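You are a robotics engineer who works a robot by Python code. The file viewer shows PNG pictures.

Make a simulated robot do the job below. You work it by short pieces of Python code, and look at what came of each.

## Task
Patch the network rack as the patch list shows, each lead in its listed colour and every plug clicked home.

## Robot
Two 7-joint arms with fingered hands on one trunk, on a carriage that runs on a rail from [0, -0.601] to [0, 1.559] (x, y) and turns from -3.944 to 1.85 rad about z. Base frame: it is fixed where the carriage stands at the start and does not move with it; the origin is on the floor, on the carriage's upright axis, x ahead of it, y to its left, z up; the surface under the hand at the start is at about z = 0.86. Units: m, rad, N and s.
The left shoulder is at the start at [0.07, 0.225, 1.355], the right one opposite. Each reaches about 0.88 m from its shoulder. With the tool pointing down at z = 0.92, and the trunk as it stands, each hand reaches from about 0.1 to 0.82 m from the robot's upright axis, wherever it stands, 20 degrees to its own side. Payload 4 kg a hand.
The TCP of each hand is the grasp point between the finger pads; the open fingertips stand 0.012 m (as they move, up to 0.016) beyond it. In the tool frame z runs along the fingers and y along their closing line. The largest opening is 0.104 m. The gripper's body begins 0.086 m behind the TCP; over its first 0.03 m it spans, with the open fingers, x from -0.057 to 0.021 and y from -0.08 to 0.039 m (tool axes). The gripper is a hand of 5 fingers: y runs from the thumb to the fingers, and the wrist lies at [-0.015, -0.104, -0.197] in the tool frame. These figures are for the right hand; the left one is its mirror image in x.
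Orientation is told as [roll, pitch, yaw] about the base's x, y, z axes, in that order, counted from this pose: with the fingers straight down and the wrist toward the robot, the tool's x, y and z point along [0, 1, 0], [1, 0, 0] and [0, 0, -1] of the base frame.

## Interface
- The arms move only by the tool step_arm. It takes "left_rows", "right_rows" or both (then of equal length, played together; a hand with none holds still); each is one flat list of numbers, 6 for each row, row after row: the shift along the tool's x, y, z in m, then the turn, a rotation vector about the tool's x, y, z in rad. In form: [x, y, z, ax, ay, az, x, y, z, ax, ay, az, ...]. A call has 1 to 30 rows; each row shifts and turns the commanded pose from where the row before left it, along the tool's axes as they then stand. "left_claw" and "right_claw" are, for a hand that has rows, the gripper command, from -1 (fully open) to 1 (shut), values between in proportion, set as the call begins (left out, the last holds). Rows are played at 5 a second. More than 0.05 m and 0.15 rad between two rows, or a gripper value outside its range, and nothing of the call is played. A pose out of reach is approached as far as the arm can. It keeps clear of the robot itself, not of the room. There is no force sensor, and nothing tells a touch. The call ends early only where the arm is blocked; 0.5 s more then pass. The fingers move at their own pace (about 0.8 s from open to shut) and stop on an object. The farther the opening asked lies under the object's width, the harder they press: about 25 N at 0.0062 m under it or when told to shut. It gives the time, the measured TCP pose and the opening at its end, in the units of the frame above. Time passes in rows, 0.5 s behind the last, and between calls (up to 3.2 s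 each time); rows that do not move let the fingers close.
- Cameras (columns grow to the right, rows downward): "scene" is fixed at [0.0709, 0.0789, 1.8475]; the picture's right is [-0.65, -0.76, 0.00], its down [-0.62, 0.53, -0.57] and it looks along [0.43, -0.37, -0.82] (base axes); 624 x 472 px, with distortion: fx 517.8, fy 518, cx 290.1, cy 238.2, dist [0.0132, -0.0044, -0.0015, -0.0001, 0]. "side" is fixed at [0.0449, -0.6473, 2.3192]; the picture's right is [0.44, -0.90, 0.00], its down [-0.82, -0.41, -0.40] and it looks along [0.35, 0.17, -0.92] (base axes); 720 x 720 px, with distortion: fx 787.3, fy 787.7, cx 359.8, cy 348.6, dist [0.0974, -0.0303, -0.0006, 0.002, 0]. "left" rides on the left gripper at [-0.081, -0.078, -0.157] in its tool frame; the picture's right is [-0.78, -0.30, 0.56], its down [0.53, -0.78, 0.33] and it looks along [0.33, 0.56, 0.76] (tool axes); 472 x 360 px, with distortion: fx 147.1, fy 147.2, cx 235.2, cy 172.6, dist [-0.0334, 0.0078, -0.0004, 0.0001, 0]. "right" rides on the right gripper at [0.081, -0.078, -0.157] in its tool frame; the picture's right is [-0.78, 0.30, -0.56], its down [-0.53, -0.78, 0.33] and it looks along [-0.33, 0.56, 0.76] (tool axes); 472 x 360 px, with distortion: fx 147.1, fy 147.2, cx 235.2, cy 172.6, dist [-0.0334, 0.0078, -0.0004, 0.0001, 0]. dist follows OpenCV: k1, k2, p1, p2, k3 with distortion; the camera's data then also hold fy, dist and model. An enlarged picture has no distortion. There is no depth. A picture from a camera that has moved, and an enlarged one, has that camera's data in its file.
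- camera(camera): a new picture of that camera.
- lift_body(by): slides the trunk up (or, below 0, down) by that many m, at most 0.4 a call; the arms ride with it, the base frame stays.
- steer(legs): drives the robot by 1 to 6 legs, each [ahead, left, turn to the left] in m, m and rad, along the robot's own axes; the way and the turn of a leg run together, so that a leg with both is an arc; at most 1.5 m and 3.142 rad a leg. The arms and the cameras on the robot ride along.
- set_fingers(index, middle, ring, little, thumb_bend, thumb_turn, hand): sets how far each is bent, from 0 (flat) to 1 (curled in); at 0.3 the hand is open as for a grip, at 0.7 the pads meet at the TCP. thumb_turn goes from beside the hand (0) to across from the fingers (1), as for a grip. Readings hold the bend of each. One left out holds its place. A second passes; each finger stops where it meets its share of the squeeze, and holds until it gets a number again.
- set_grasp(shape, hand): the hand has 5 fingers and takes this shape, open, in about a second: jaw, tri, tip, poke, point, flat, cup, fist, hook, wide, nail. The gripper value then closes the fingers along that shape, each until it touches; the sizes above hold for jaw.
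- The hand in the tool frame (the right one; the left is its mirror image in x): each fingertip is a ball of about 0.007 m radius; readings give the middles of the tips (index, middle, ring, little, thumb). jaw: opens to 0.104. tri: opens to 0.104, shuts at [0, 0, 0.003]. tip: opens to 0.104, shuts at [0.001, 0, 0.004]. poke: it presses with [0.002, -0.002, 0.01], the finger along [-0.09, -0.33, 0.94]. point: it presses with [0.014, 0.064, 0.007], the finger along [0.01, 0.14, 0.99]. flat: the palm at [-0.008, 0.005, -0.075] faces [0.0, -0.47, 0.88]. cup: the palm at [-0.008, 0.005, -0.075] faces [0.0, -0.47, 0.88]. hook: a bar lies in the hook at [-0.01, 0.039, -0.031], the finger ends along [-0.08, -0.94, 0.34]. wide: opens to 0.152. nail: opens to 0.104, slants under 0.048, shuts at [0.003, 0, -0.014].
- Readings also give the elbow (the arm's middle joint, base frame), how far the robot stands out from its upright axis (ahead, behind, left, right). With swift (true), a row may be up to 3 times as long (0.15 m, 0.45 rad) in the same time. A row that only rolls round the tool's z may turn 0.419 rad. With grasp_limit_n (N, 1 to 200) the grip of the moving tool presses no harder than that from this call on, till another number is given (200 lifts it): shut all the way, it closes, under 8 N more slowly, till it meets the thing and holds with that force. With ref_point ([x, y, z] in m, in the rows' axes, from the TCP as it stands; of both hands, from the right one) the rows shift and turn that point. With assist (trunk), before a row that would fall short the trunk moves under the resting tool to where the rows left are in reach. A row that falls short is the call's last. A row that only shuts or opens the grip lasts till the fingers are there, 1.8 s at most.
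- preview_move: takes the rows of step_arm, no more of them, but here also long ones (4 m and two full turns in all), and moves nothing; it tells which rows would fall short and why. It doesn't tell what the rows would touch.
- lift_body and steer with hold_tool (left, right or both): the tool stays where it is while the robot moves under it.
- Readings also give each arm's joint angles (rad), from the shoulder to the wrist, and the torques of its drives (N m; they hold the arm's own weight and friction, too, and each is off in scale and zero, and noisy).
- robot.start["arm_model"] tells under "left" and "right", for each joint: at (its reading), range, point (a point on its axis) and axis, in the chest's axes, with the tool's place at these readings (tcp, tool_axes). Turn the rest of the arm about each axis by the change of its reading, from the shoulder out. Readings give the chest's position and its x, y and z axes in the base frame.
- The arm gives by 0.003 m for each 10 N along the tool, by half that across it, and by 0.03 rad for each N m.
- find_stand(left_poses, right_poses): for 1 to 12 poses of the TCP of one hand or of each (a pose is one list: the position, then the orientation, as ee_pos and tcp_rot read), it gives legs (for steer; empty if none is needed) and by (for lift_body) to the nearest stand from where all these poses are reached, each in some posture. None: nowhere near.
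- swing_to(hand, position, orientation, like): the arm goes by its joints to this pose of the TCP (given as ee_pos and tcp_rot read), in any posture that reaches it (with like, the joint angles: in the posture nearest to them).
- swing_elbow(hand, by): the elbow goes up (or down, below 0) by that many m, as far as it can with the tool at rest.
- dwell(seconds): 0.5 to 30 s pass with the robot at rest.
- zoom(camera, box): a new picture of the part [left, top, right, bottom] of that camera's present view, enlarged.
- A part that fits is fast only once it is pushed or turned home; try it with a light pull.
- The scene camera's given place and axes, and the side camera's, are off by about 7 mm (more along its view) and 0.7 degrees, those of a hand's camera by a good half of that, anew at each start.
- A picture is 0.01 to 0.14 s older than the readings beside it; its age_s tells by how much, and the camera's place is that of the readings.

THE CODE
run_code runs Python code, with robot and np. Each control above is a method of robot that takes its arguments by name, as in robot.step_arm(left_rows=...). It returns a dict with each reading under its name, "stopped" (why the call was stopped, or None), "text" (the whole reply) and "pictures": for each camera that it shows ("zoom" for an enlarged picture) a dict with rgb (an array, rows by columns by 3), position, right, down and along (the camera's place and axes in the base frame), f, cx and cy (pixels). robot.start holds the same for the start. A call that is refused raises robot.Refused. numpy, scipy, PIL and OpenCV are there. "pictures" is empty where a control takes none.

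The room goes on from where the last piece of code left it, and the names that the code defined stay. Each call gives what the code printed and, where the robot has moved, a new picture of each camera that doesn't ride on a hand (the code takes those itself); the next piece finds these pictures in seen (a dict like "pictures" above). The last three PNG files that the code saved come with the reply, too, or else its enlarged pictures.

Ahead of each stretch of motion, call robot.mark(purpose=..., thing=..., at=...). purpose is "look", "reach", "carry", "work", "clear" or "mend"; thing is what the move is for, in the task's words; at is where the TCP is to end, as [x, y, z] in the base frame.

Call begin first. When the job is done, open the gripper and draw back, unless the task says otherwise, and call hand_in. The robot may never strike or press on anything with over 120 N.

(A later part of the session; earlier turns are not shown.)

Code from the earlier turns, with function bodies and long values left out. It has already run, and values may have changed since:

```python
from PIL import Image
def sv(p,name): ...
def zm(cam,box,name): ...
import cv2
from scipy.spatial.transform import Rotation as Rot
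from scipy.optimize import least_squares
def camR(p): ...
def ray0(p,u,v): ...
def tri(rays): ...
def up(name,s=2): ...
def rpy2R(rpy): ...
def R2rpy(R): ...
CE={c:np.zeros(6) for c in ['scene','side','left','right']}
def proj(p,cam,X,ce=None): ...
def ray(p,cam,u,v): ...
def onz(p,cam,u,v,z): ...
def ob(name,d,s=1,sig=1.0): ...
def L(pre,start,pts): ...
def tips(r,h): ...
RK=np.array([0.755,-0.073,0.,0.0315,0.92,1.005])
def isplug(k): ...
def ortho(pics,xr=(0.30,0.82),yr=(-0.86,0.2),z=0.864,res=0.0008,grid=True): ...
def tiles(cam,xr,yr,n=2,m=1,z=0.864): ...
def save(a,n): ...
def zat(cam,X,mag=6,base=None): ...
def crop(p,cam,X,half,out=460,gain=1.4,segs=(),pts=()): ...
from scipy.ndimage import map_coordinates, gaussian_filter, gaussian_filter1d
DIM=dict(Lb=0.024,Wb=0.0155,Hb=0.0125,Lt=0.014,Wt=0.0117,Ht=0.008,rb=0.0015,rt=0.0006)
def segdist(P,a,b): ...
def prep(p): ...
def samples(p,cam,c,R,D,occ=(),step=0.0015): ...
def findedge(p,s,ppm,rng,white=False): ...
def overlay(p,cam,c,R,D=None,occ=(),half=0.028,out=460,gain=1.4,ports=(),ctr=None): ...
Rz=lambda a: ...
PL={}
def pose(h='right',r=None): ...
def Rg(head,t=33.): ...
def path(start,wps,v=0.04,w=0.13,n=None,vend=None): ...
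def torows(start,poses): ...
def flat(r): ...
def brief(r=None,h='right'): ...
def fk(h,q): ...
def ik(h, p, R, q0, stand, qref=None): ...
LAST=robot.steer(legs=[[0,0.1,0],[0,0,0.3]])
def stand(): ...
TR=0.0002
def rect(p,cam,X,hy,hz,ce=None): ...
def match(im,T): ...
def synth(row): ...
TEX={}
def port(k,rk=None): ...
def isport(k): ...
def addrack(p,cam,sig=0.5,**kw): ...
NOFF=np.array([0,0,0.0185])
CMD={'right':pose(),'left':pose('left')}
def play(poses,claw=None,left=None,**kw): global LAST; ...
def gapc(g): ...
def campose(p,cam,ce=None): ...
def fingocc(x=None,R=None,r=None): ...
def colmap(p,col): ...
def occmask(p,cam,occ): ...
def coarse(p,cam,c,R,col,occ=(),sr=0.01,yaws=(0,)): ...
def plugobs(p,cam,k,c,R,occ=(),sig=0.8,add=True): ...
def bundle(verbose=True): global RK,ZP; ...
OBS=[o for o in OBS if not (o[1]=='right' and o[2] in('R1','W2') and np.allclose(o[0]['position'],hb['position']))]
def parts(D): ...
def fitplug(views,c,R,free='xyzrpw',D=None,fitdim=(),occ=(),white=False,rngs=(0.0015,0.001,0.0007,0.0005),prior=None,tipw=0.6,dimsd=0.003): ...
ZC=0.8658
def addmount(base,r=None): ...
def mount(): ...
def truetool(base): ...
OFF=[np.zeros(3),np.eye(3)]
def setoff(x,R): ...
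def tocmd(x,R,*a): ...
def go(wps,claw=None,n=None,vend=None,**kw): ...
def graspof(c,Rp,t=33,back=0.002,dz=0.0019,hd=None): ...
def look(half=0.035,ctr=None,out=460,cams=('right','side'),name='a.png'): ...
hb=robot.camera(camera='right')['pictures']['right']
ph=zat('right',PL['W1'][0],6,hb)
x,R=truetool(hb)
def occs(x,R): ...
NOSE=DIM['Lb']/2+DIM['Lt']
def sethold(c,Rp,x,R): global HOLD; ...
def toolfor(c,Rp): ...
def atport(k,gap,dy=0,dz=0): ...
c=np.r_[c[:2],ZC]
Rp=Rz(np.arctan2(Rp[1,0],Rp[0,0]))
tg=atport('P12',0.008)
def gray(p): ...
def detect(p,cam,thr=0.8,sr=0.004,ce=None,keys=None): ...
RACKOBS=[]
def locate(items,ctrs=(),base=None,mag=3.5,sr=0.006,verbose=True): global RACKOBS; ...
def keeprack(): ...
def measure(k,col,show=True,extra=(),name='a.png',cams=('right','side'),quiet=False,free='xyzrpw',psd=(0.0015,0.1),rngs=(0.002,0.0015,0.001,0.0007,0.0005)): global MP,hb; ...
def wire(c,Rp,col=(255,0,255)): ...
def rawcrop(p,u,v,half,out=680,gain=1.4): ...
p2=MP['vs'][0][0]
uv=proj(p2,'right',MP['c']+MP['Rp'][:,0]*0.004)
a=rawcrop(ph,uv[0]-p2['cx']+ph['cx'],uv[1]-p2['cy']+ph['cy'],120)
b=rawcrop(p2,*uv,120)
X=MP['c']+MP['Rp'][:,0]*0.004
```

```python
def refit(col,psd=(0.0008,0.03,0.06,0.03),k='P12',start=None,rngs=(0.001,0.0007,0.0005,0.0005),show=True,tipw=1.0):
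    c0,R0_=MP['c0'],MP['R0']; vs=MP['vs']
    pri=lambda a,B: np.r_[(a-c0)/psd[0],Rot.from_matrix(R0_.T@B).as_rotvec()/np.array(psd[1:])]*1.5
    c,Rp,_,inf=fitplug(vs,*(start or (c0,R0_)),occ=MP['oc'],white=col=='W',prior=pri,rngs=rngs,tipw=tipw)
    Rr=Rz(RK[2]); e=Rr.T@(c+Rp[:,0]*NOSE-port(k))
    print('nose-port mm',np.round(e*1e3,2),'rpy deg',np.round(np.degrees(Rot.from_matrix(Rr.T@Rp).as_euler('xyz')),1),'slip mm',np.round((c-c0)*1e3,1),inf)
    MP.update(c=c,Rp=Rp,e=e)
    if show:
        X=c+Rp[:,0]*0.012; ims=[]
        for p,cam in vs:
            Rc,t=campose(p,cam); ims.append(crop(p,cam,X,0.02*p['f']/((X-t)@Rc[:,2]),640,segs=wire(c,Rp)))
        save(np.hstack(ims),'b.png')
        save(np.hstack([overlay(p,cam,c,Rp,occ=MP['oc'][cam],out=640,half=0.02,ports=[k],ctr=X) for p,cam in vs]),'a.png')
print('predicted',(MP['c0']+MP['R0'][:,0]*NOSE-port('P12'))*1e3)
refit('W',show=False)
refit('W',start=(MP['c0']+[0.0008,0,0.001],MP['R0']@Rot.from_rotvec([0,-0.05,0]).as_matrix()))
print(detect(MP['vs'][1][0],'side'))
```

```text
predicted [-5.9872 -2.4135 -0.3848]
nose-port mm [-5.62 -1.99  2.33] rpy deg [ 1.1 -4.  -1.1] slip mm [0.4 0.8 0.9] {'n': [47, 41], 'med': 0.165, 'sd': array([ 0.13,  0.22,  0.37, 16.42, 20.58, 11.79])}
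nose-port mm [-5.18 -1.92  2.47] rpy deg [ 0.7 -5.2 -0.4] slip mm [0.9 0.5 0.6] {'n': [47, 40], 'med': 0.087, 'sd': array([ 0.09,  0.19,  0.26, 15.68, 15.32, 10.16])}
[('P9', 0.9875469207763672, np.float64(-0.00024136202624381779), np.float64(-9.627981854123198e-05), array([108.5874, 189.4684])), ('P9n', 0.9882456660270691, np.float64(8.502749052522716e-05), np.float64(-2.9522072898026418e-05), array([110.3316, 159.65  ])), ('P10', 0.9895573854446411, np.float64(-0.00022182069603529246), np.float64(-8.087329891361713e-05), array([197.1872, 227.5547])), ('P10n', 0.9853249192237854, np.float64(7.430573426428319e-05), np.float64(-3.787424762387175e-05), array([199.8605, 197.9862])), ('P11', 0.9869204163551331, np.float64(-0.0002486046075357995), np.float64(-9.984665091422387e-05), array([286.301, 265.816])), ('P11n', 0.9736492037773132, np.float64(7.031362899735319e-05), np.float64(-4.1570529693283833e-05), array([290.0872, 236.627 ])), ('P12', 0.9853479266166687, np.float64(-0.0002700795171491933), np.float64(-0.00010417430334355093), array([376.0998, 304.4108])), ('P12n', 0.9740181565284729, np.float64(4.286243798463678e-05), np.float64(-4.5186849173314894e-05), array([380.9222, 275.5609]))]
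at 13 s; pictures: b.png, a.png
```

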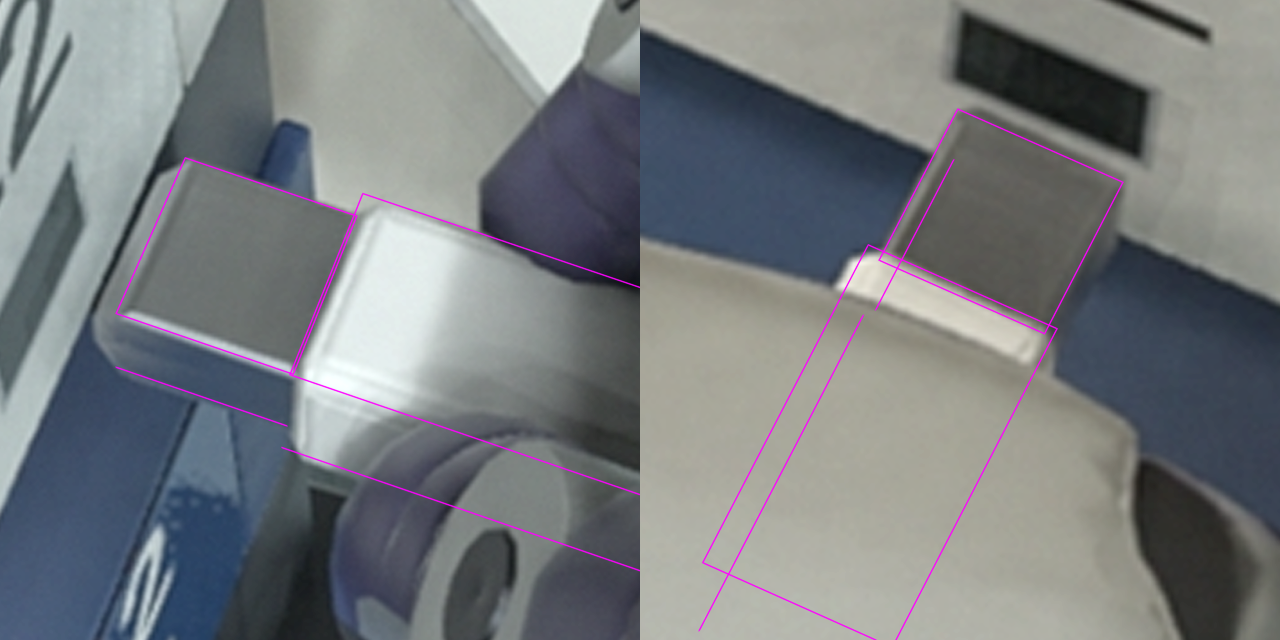

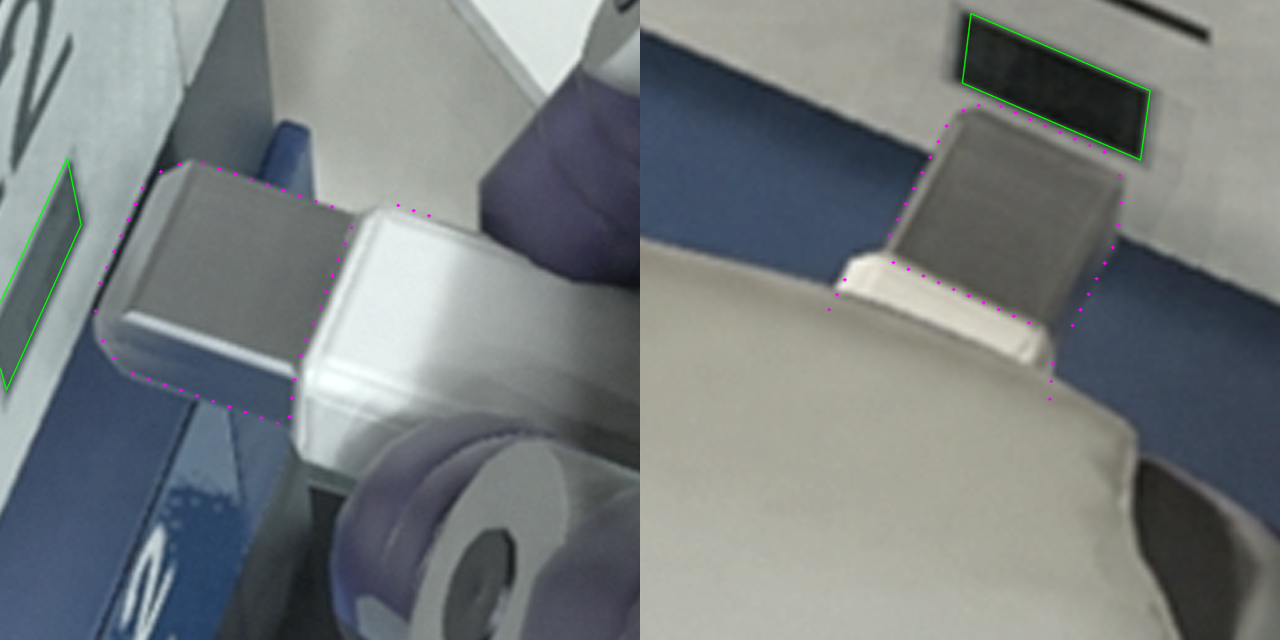

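```python
sethold(MP['c'],MP['Rp'],MP['x'],MP['R'])
robot.mark(purpose='work',thing='plug white lead into panel port 12',at=atport('P12',-0.013)[0].tolist())
go([atport('P12',0.002)+(0.004,)],n=3)
measure('P12','W',show=False,rngs=(0.001,)); refit('W')
```

```text
t 14.5 n 3 pos [ 0.7062 -0.4166  1.0201] err mm/mrad [ 2.1  1.   0.8 -0.9 -2.4 -0.9] gap 0.0095 tips [0.0015, 0.0108, 0.0034] [0.0023, -0.0116, 0.0032] elb [0.2809, -0.3407, 1.1735]
locate n 54 / 54 pe [-0.1 -1.8  0.  -0.9  0.1 -0.4] med px 0.66
true-cmd mm [2.1 0.8 0.3] mrad [-1.7 -3.9 -0.1]
nose-port mm [-2.76  0.21 -0.39] rpy deg [ 1.3  0.5 -0.9] slip mm [-0.5  0.3 -0.1] {'n': [46, 16], 'med': 0.09, 'sd': array([ 0.12,  0.33,  0.6 , 50.87, 21.5 , 14.48])}
nose-port mm [-2.74 -0.02 -0.78] rpy deg [ 0.5  0.8 -0.8] slip mm [-0.5 -0.  -0.3] {'n': [46, 16], 'med': 0.068, 'sd': array([ 0.08,  0.22,  0.42, 18.79, 14.2 , 10.23])}
at 15 s; pictures: scene, side, b.png, a.png
```

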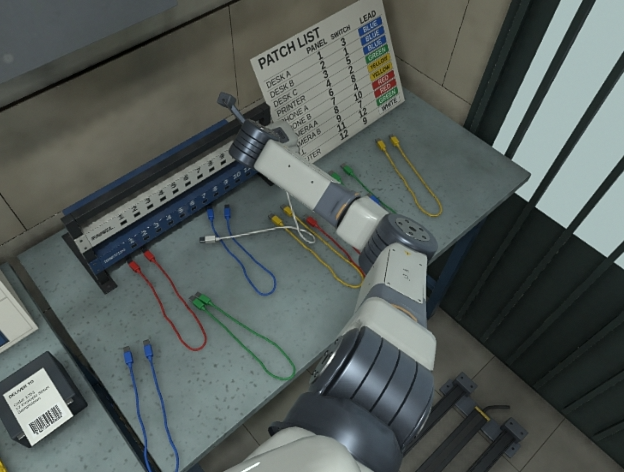

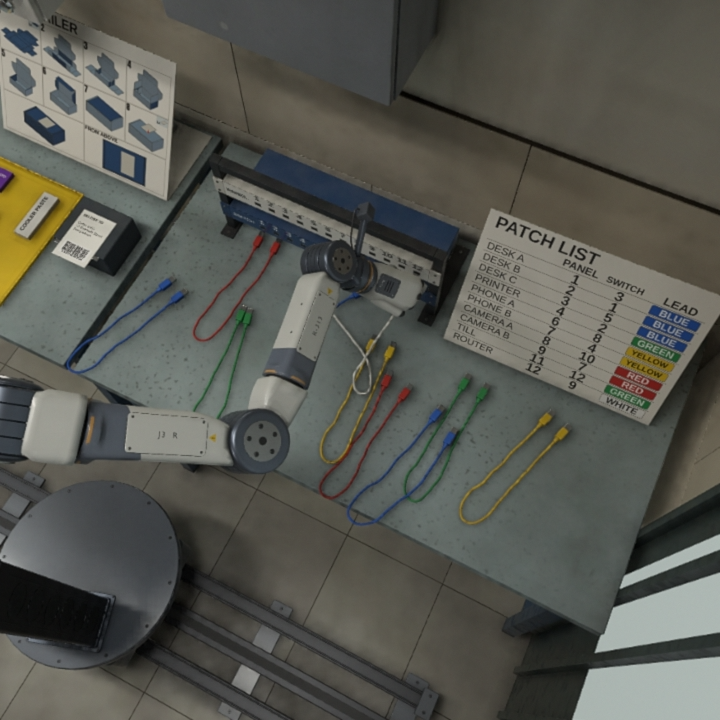

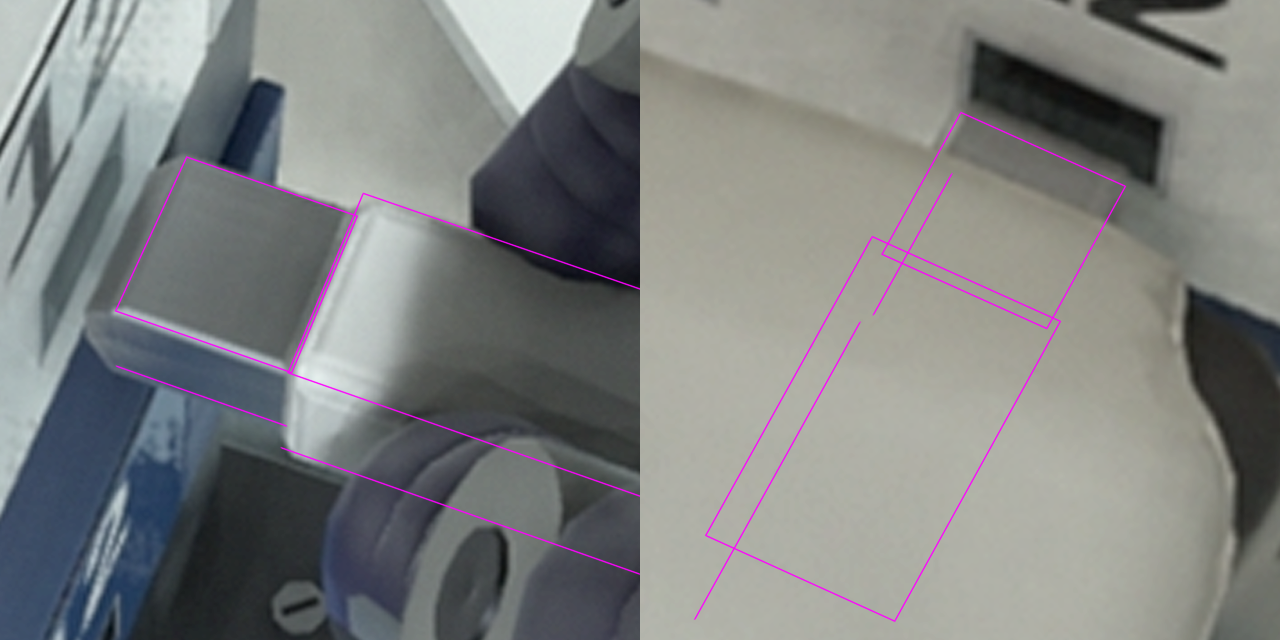

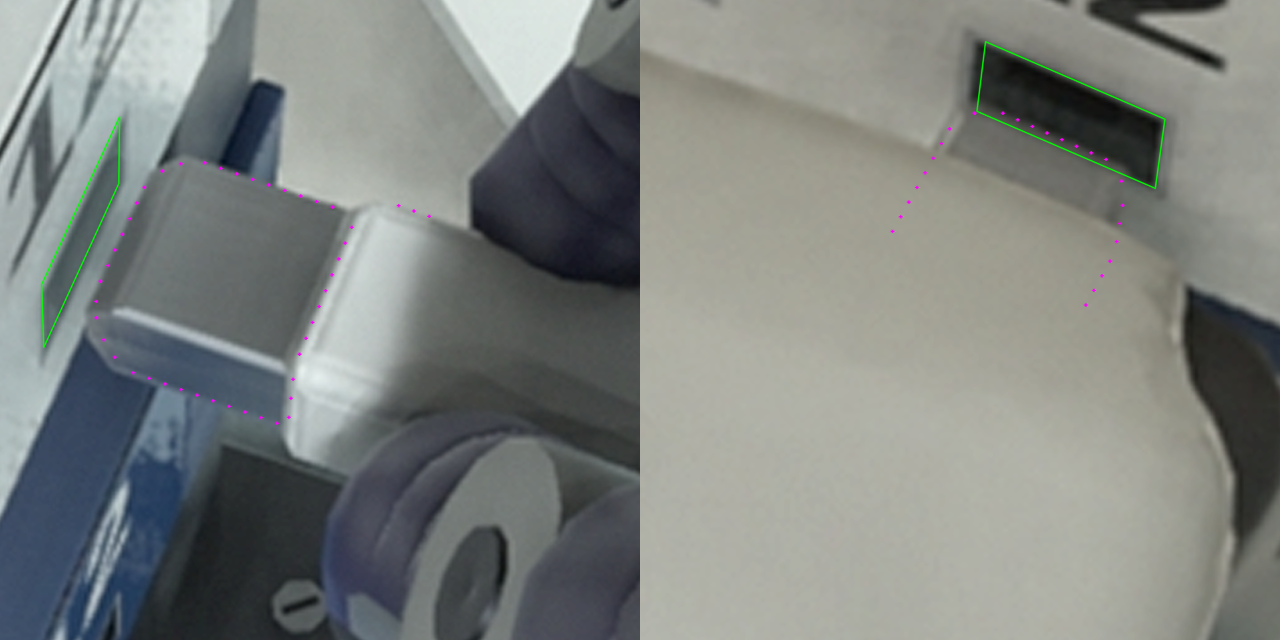

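```python
def shift(d,n=3,claw=None,**kw):
    x,R=CMD['right']; s=np.linspace(0,1,n+1)[1:]
    return play([(x+np.array(d)*q,R) for q in s],claw,**kw)
tq0=np.array(LAST['right_joint torques'])
shift([0.009,0,0.0004],3); print(np.array(LAST['right_joint torques'])-tq0)
TIPOCC=lambda k:[]
def inport(k,col,name='a.png'):
    """body of the plug against the face, from the hand camera"""
    global hb,MP
    hb=robot.camera(camera='right')['pictures']['right']; addmount(hb); n=int(k[1:])
    ctrs=[port(r+str(i))+NOFF/2 for r,i in[('P',max(1,n-3)),('P',max(1,n-1)),('S',max(1,n-3)),('S',n),('S',min(12,n+3)),('P',min(12,n+2))]]
    pe=locate([],ctrs,hb); x,R=truetool(hb); c0,R0_=x+R@HOLD[0],R@HOLD[1]
    print('true-cmd',np.round((x-CMD['right'][0])*1e3,1),'nose if held rigidly',np.round((c0+R0_[:,0]*NOSE-port(k))*1e3,1))
    X=port(k)-[0.008,0,0]; p=zat('right',X,6,hb); p['_pe']=pe; q=zat('side',X); ims=[]
    for a,cam in[(p,'right'),(q,'side')]:
        Rc,t=campose(a,cam); cs=[port(k)+[0,a_*0.0066,b_*0.0046] for a_,b_ in[(-1,-1),(1,-1),(1,1),(-1,1)]]
        ims.append(crop(a,cam,X,0.026*a['f']/((X-t)@Rc[:,2]),620,segs=[(cs[i],cs[(i+1)%4],(0,255,0)) for i in range(4)]))
    save(np.hstack(ims),name)
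inport('P12','W')
```

```text
t 15.6 n 3 pos [ 0.7125 -0.4166  1.0208] err mm/mrad [-0.6  1.   1.1 -2.9 -1.4 -0.9] gap 0.0083 tips [0.0015, 0.0108, 0.0034] [0.0018, -0.0111, 0.003] elb [0.2909, -0.3366, 1.174]
[ 1.47 -0.04 -0.72  1.    0.23  0.69  0.07]
locate n 37 / 37 pe [-1.4 -1.4  0.1 -0.9  0.5 -1.1] med px 0.4
true-cmd [0.3 0.8 0.2] nose if held rigidly [4.9 0.3 0.1]
at 16 s; pictures: scene, side, a.png
```

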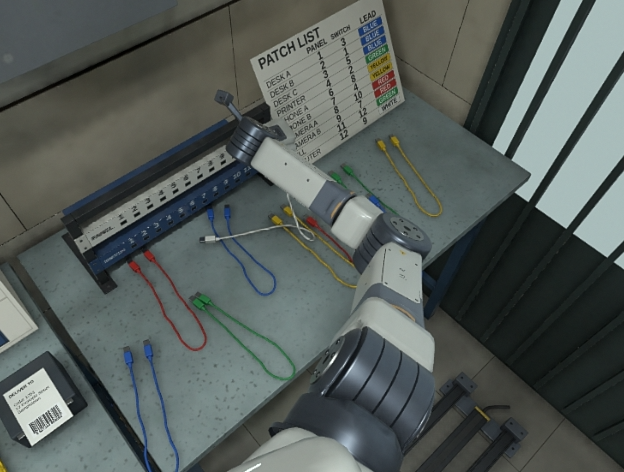

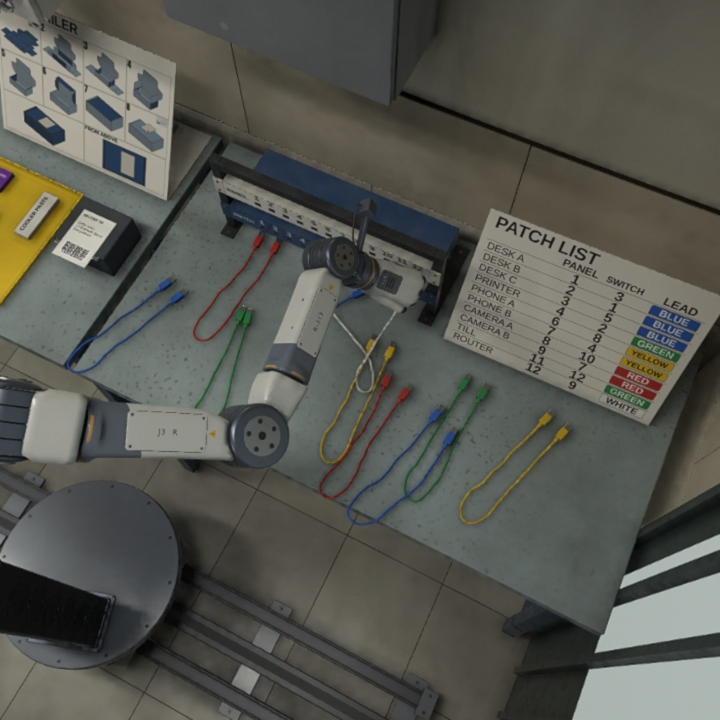

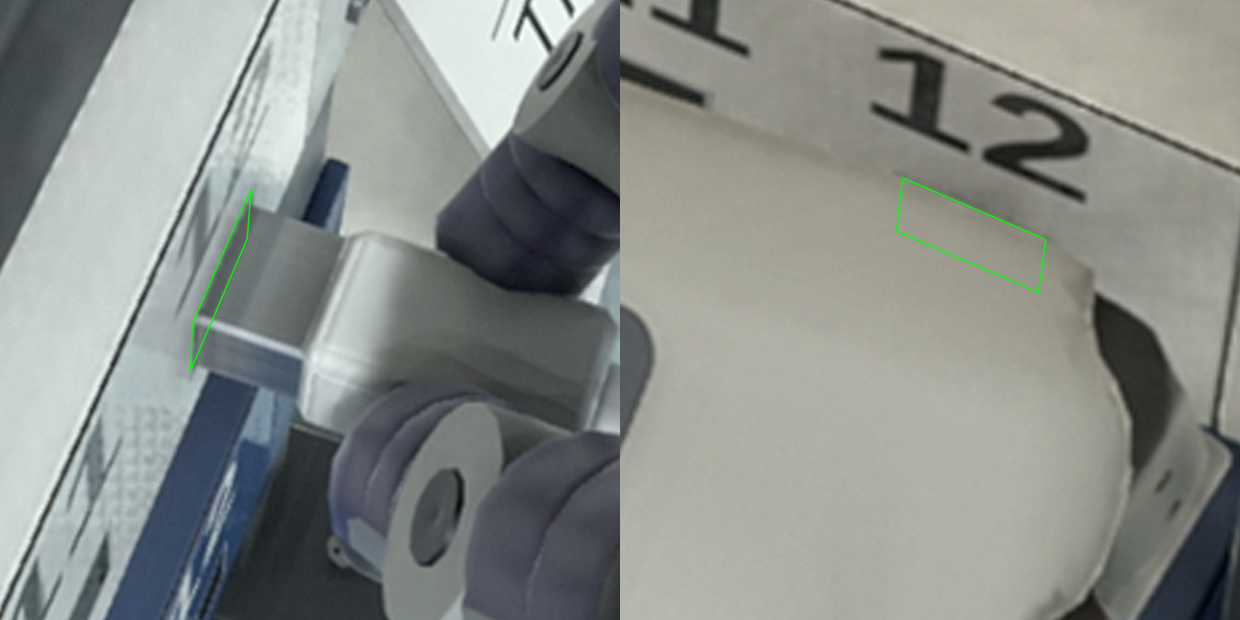

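```python
def force(dtq):
    q=np.array(LAST['right_joint angles']); x,Q,ax,pt=fk('right',q); C=np.array(LAST['chest axes']).T
    J=np.cross(ax,x-pt); w=1/np.array([1,1,.6,.6,.2,.2,.1]); return np.round(C@np.linalg.lstsq(J*w[:,None],dtq*w,rcond=None)[0],1)
print('F',force(np.array(LAST['right_joint torques'])-tq0))
shift([0.010,0,0],3); print('F',force(np.array(LAST['right_joint torques'])-tq0))
inport('P12','W')
```

```text
F [ 2.9  1.6 -0. ]
t 16.6 n 3 pos [ 0.7188 -0.417   1.0196] err mm/mrad [-4.3  0.6 -0.1 -4.9  0.6 -1.9] gap 0.0074 tips [0.0008, 0.0105, 0.004] [-0.0002, -0.0103, 0.0018] elb [0.2982, -0.3311, 1.1721]
F [11.8  1.5 -1.4]
locate n 35 / 35 pe [-1.8  0.7  0.3  0.   0.9 -0.9] med px 0.83
true-cmd [-3.6  0.4 -0.1] nose if held rigidly [11.  -0.2 -0.3]
at 17 s; pictures: scene, side, a.png
```

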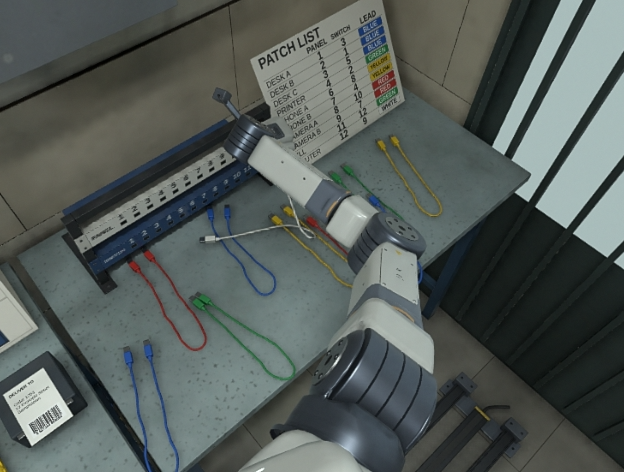

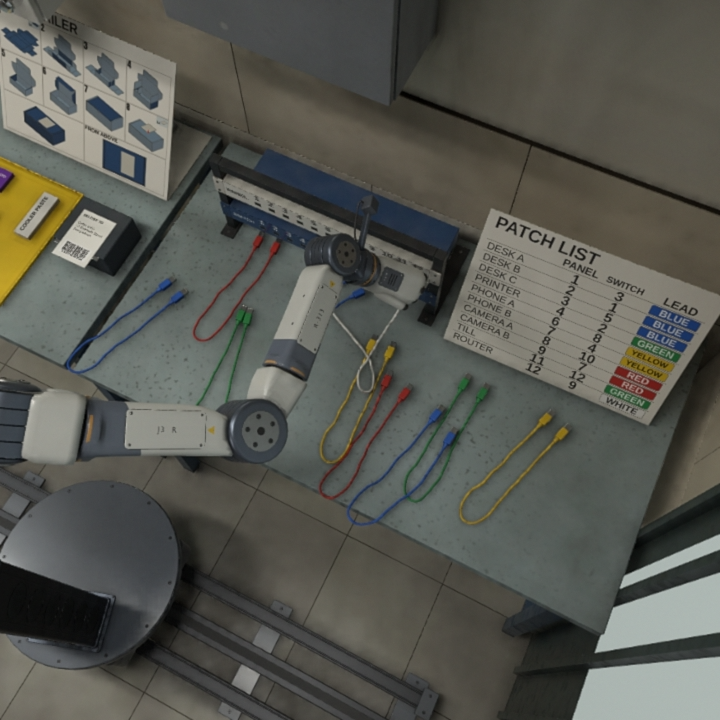

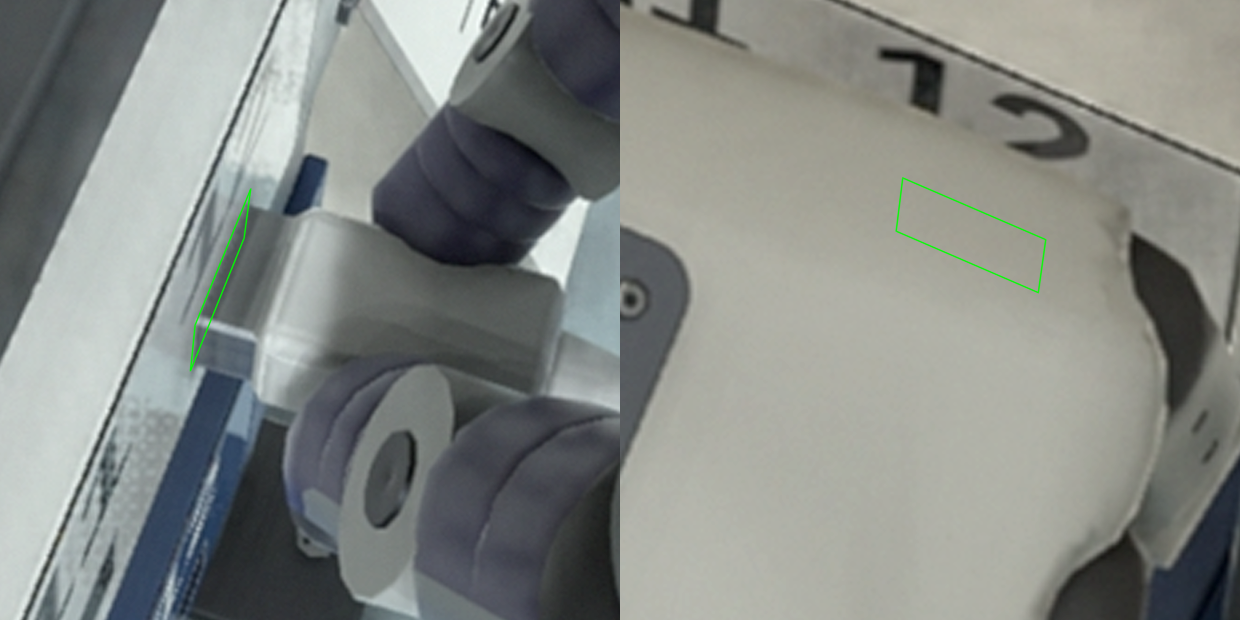

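```python
shift([0.006,0,-0.0005],2); print('F',force(np.array(LAST['right_joint torques'])-tq0))
inport('P12','W')
```

```text
t 17.4 n 2 pos [ 0.723  -0.4172  1.0197] err mm/mrad [-6.1  0.4  0.5 -3.9  2.6 -3.9] gap 0.0075 tips [0.0008, 0.0105, 0.004] [-0.0004, -0.0108, 0.002] elb [0.3004, -0.3257, 1.1718]
F [16.7  2.4 -1.9]
locate n 18 / 18 pe [-1.1 -0.2  1.6  0.7 -0.4  0.5] med px 0.53
true-cmd [-4.3  0.1 -1.1] nose if held rigidly [16.3 -0.5 -1.7]
at 17 s; pictures: scene, side, a.png
```

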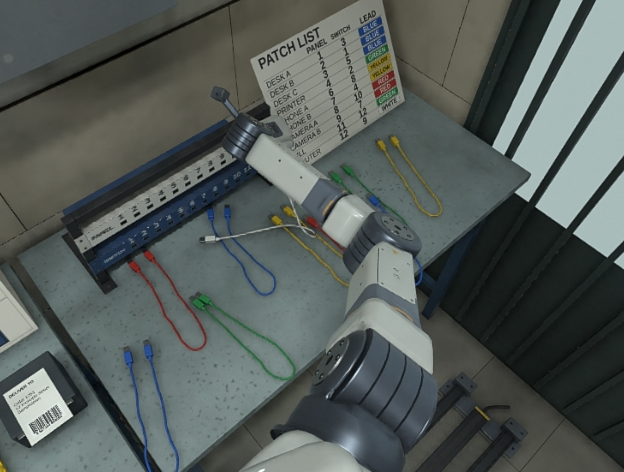

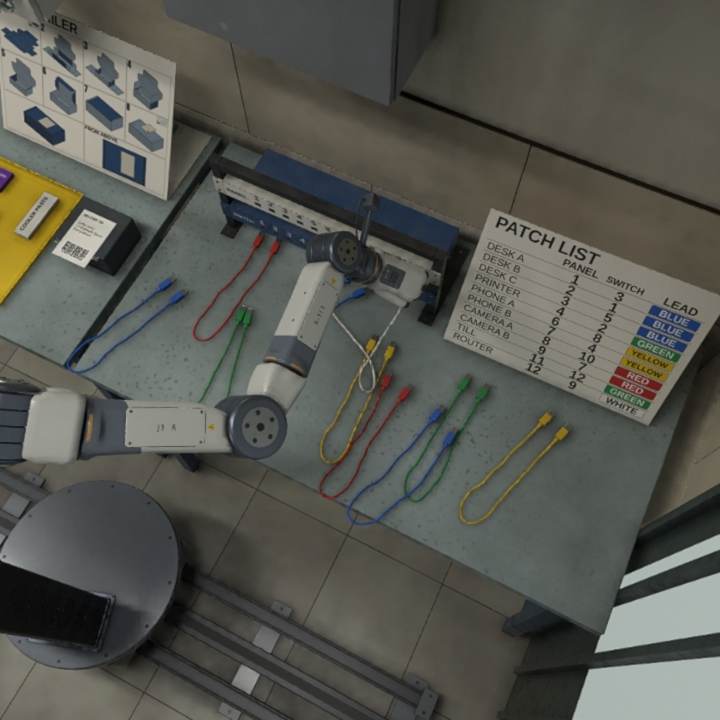

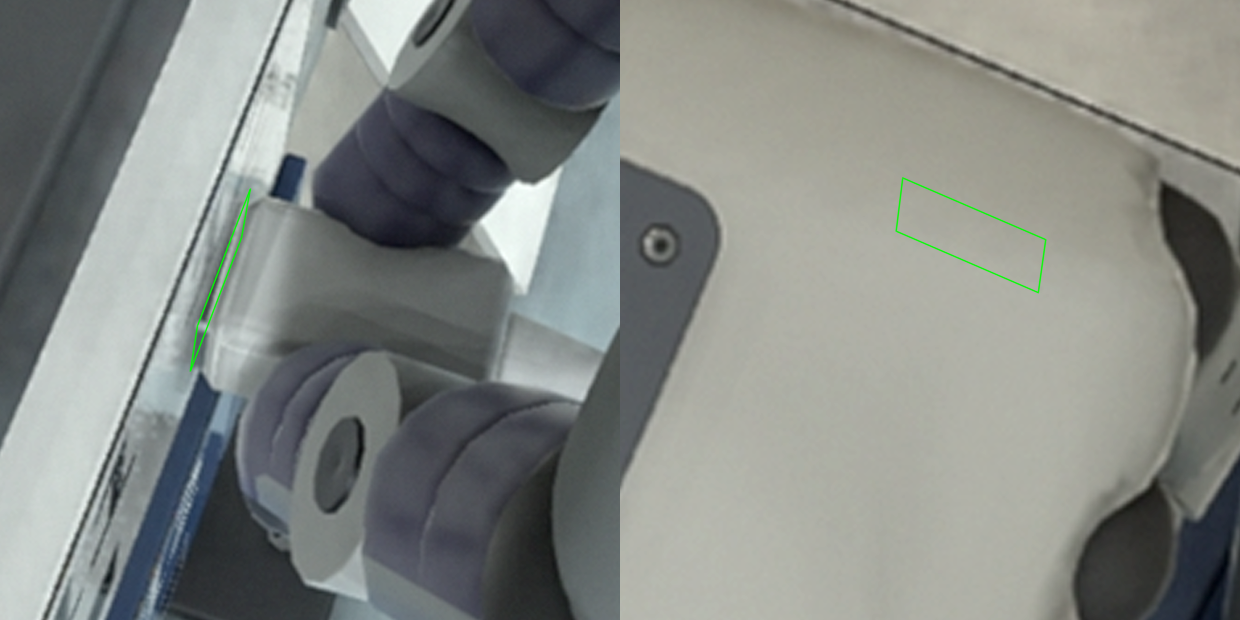

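```python
Image.open('a.png').save('b.png')
shift([0.0035,0,0],1); print('F',force(np.array(LAST['right_joint torques'])-tq0))
inport('P12','W')
```

```text
t 18.0 n 1 pos [ 0.7247 -0.4163  1.0203] err mm/mrad [-7.9  1.3  1.1 -3.9  4.6 -6. ] gap 0.0075 tips [0.0008, 0.0105, 0.004] [-0.0011, -0.0107, 0.002] elb [0.3079, -0.324, 1.1713]
F [22.4  1.3 -1.7]
locate n 17 / 17 pe [-0.1 -0.6  0.7  0.2 -0.4  0.5] med px 0.72
true-cmd [-7.2  0.2  0. ] nose if held rigidly [16.9 -0.4 -0.7]
at 18 s; pictures: scene, side, b.png, a.png
```

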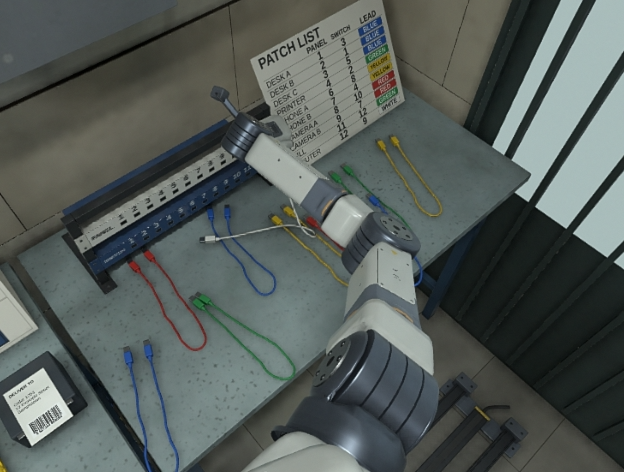

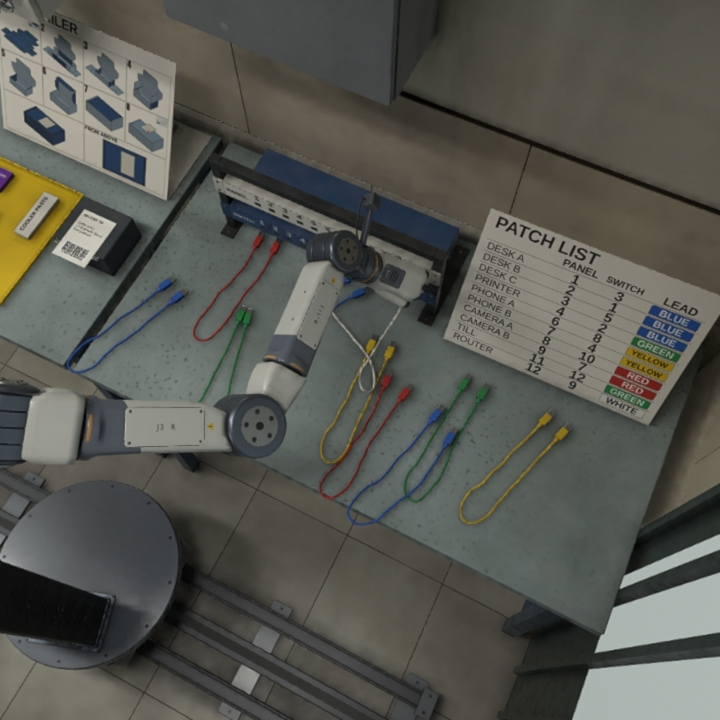

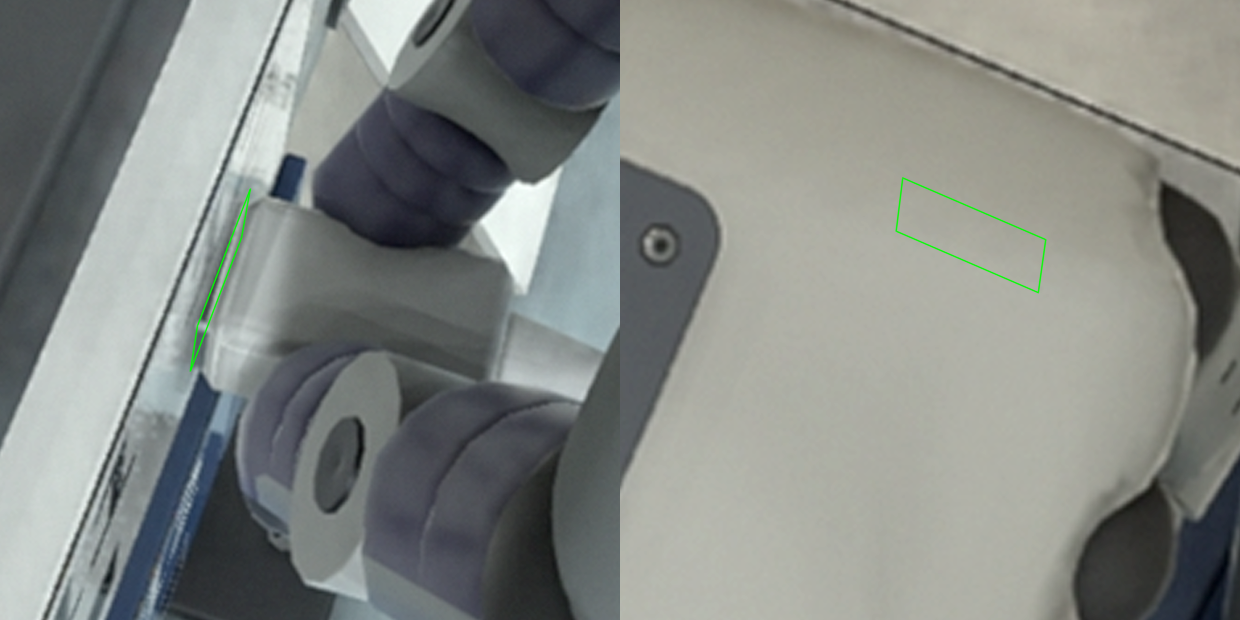

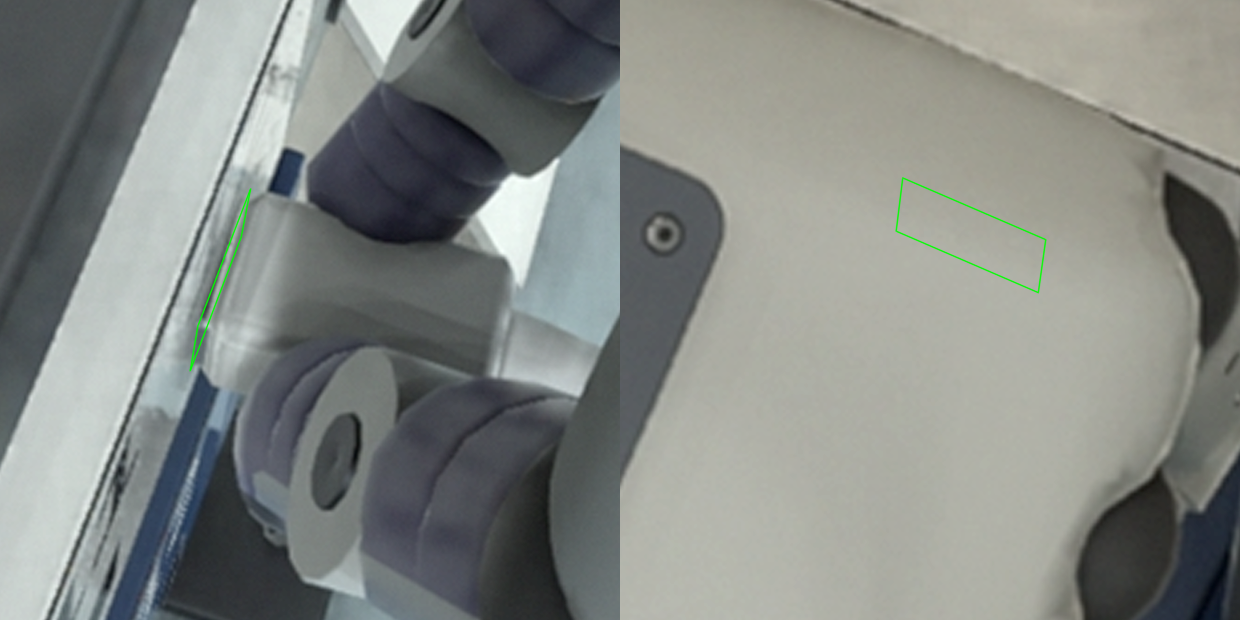

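```python
shift([-0.016,0,0],3); print('F',force(np.array(LAST['right_joint torques'])-tq0))
inport('P12','W')
```

```text
t 19.1 n 3 pos [ 0.7215 -0.415   1.0189] err mm/mrad [ 4.9  2.6 -0.3 -1.9 -5.4  0.2] gap 0.0079 tips [0.0008, 0.0105, 0.004] [0.0009, -0.0107, 0.0021] elb [0.2931, -0.3333, 1.1767]
F [-7.9  3.1 -0.9]
locate n 35 / 35 pe [-1.3  0.6  0.8 -2.  -0.6 -1. ] med px 0.51
true-cmd [ 5.4  1.9 -1.1] nose if held rigidly [13.5  1.5 -1.5]
at 19 s; pictures: scene, side, a.png
```

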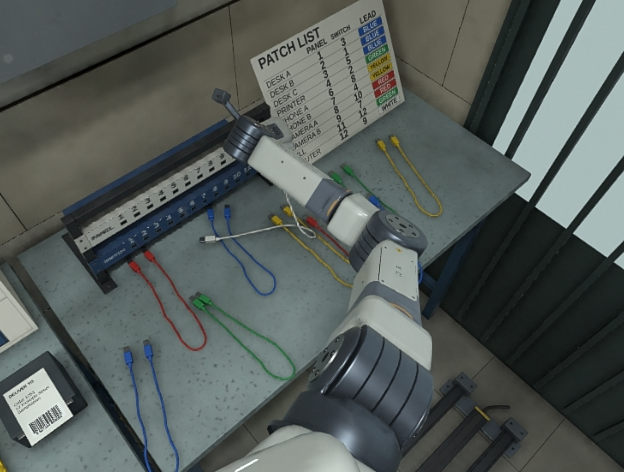

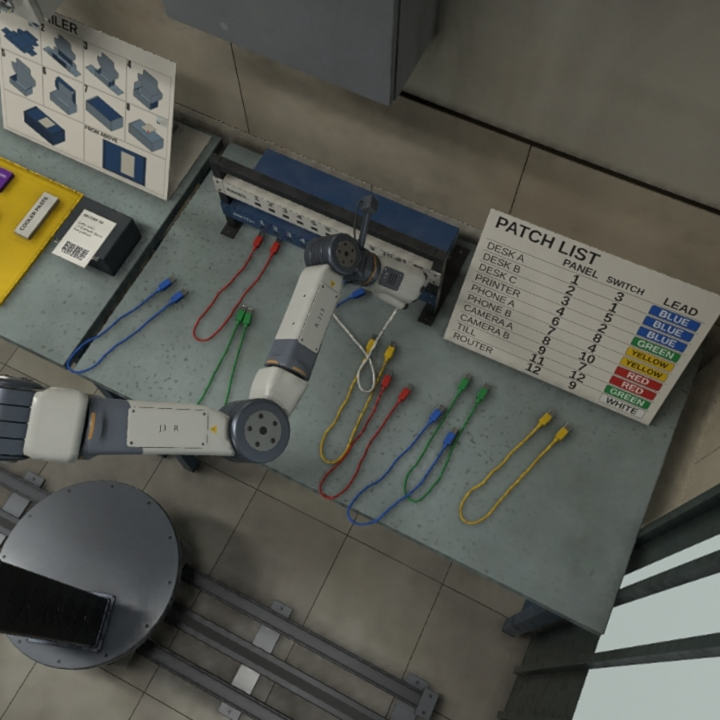

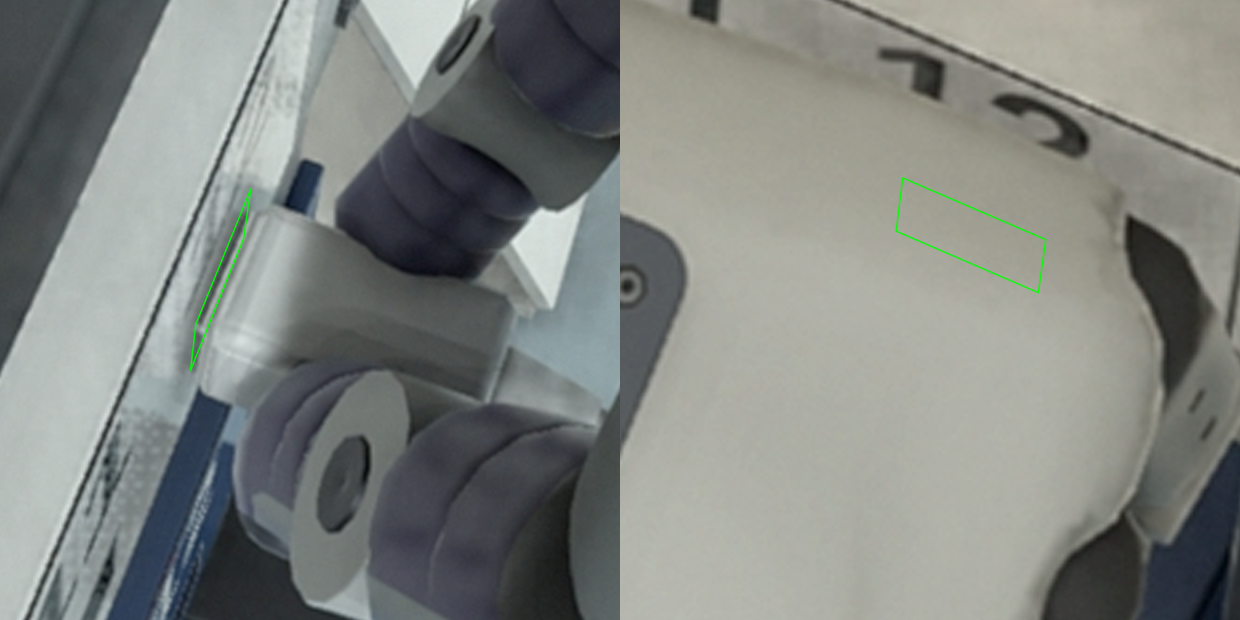

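```python
def maps(xr=(0.40,0.80),yr=(-0.55,0.08),res=0.0006,cams=('scene','side'),n=3):
    for cam in cams: save(ortho(tiles(cam,xr,yr,n,2),xr,yr,z=0.866,res=res),'m_%s.png'%cam)
maps(cams=('scene',))
ps=zat('scene',[0.68,-0.22,0.866]); 
save(crop(ps,'scene',[0.69,-0.23,0.866],230,800),'a.png')
```

```text
at 19 s; pictures: m_scene.png, a.png
```

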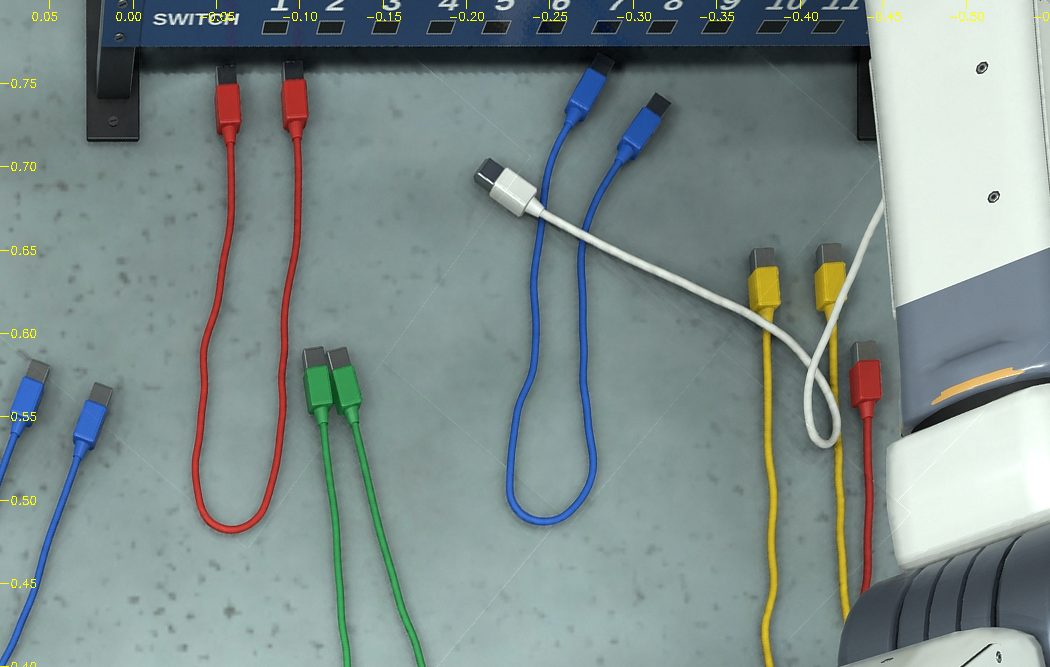

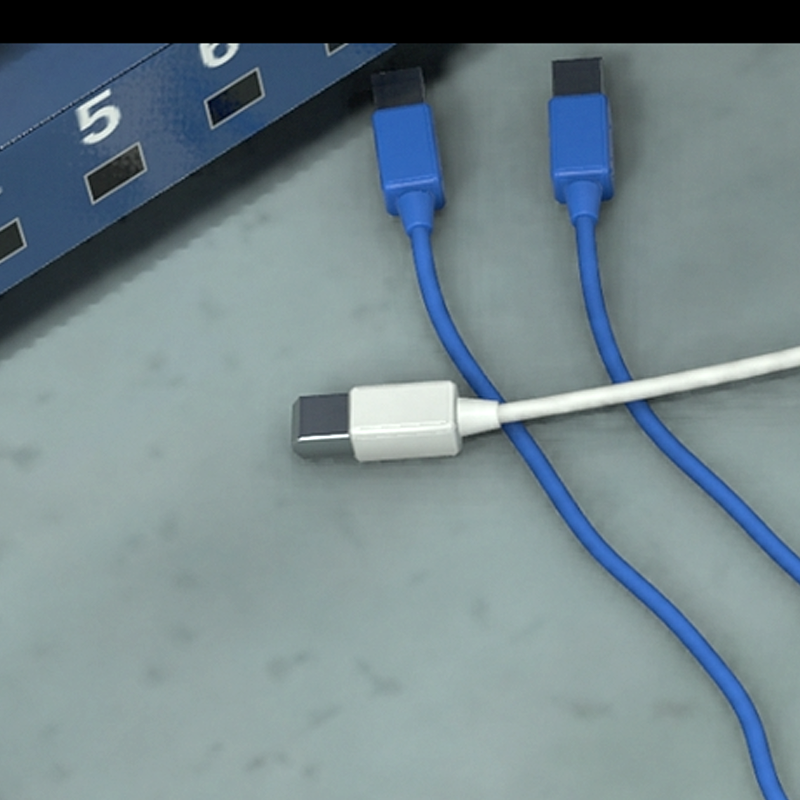

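```python
def findplug(k,xy,deg,cams=('scene','side'),occ=(),show=True,sr=0.008,free='xyw',z=None,roll=0):
    c=np.array([xy[0],xy[1],z or ZC]); R=Rz(np.radians(deg))@Rot.from_euler('x',roll).as_matrix(); vs=[]
    for cam in cams:
        p=zat(cam,c,6,hb if cam=='right' else None)
        if cam=='right': p['_pe']=hb.get('_pe',np.zeros(6))
        vs.append((p,cam))
    p,cam=vs[0]; c1,R,s=coarse(p,cam,c,R,k[0],occ,sr,np.radians(np.arange(-12,13,3)) if not roll else (0,))
    c=onz(p,cam,*proj(p,cam,c1),c[2])
    c,R,_,inf=fitplug(vs,c,R,free,occ=occ,white=k[0]=='W',rngs=(0.0012,0.0008,0.0006))
    print(k,'score %.2f'%s,c,'rpy',np.degrees(Rot.from_matrix(R).as_euler('xyz')).round(1),inf['n'],inf['med']); PL[k]=(c,R)
    im=np.hstack([overlay(p,cam,c,R,occ=occ,out=330,half=0.032) for p,cam in vs])
    if show: save(im,'p.png')
    return im
findplug('W2',(0.686,-0.228),58,('scene',))
OFF[0]=np.array([0.002,0.0015,0.0003]); OFF[1]=Rot.from_rotvec([-0.001,-0.004,0.002]).as_matrix()
def here(): return CMD['right'][0]+OFF[0],OFF[1]@CMD['right'][1]
def release(g=0.021,k=''):
    x,R=here(); robot.mark(purpose='clear',thing='plug '+k,at=(x+[-0.015,0,0.03]).tolist())
    play([CMD['right']],claw=gapc(g))
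def near(X):
    n=int(np.clip(round((RK[1]-X[1])/RK[3])+1,1,12))
    return [port(r+str(int(np.clip(i,1,12))))+NOFF/2 for r,i in[('P',n-3),('P',n),('S',n-3),('S',n),('S',n+3),('P',n+3)]]
def checkgrasp(k,G,show=True):
    global hb
    hb=robot.camera(camera='right')['pictures']['right']; addmount(hb)
    locate([],near(pose()[0]),hb); x,R=truetool(hb); setoff(x,R); print('true-target mm',np.round((x-G)*1e3,1))
    c,Rp=PL[k]; p=zat('right',c,6,hb); p['_pe']=hb['_pe']; q=zat('side',c)
    if show: save(np.hstack([overlay(p,'right',c,Rp,occ=fingocc(x,R),out=560,half=0.036),overlay(q,'side',c,Rp,out=560,half=0.036)]),'a.png')
    return x,R
G,RGR=graspof(*PL['W2'],t=37,back=0.0015,dz=0.001)
release(0.022,'in panel port 12'); x,R=here()
robot.mark(purpose='reach',thing='white lead, second plug',at=G.tolist())
go([(x+[-0.014,0,0.024],R,0.02),(np.array([0.665,-0.31,1.02]),Rg(0.55,34)),(G+[-0.004,-0.007,0.035],RGR),(G,RGR,0.012)])
checkgrasp('W2',G)
p=zat('side',port('P12'));q=zat('scene',port('P12'))
save(np.hstack([crop(p,'side',port('P12')-[0.01,0,0],100,500),crop(q,'scene',port('P12')-[0.01,0,0],90,500)]),'b.png')
```

```text
W2 score 0.72 [ 0.6849 -0.2278  0.8658] rpy [ 0.   0.  54.3] [85] 0.119
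t 20.5 n 1 pos [ 0.7186 -0.4172  1.0199] err mm/mrad [ 2.   0.4  0.7 -3.9 -2.4  0.2] gap 0.0234 tips [0.0009, 0.0176, 0.0033] [-0.0001, -0.0187, 0.002] elb [0.2925, -0.3365, 1.176]
t 24.0 n 15 pos [ 0.6816 -0.2316  0.8727] err mm/mrad [ 0.8  1.5  3.3  2.6 -2.9  3.4] gap 0.0204 tips [0.0009, 0.0176, 0.0033] [0.0009, -0.0187, 0.0032] elb [0.2268, -0.3374, 1.1393]
locate n 36 / 36 pe [-0.4 -0.7  1.  -0.3  0.6  0.1] med px 0.24
true-cmd mm [1.6 1.1 2.3] mrad [ 0.6 -3.4  2.8]
true-target mm [-0.4 -0.4  2. ]
at 24 s; pictures: scene, side, p.png, a.png, b.png
```

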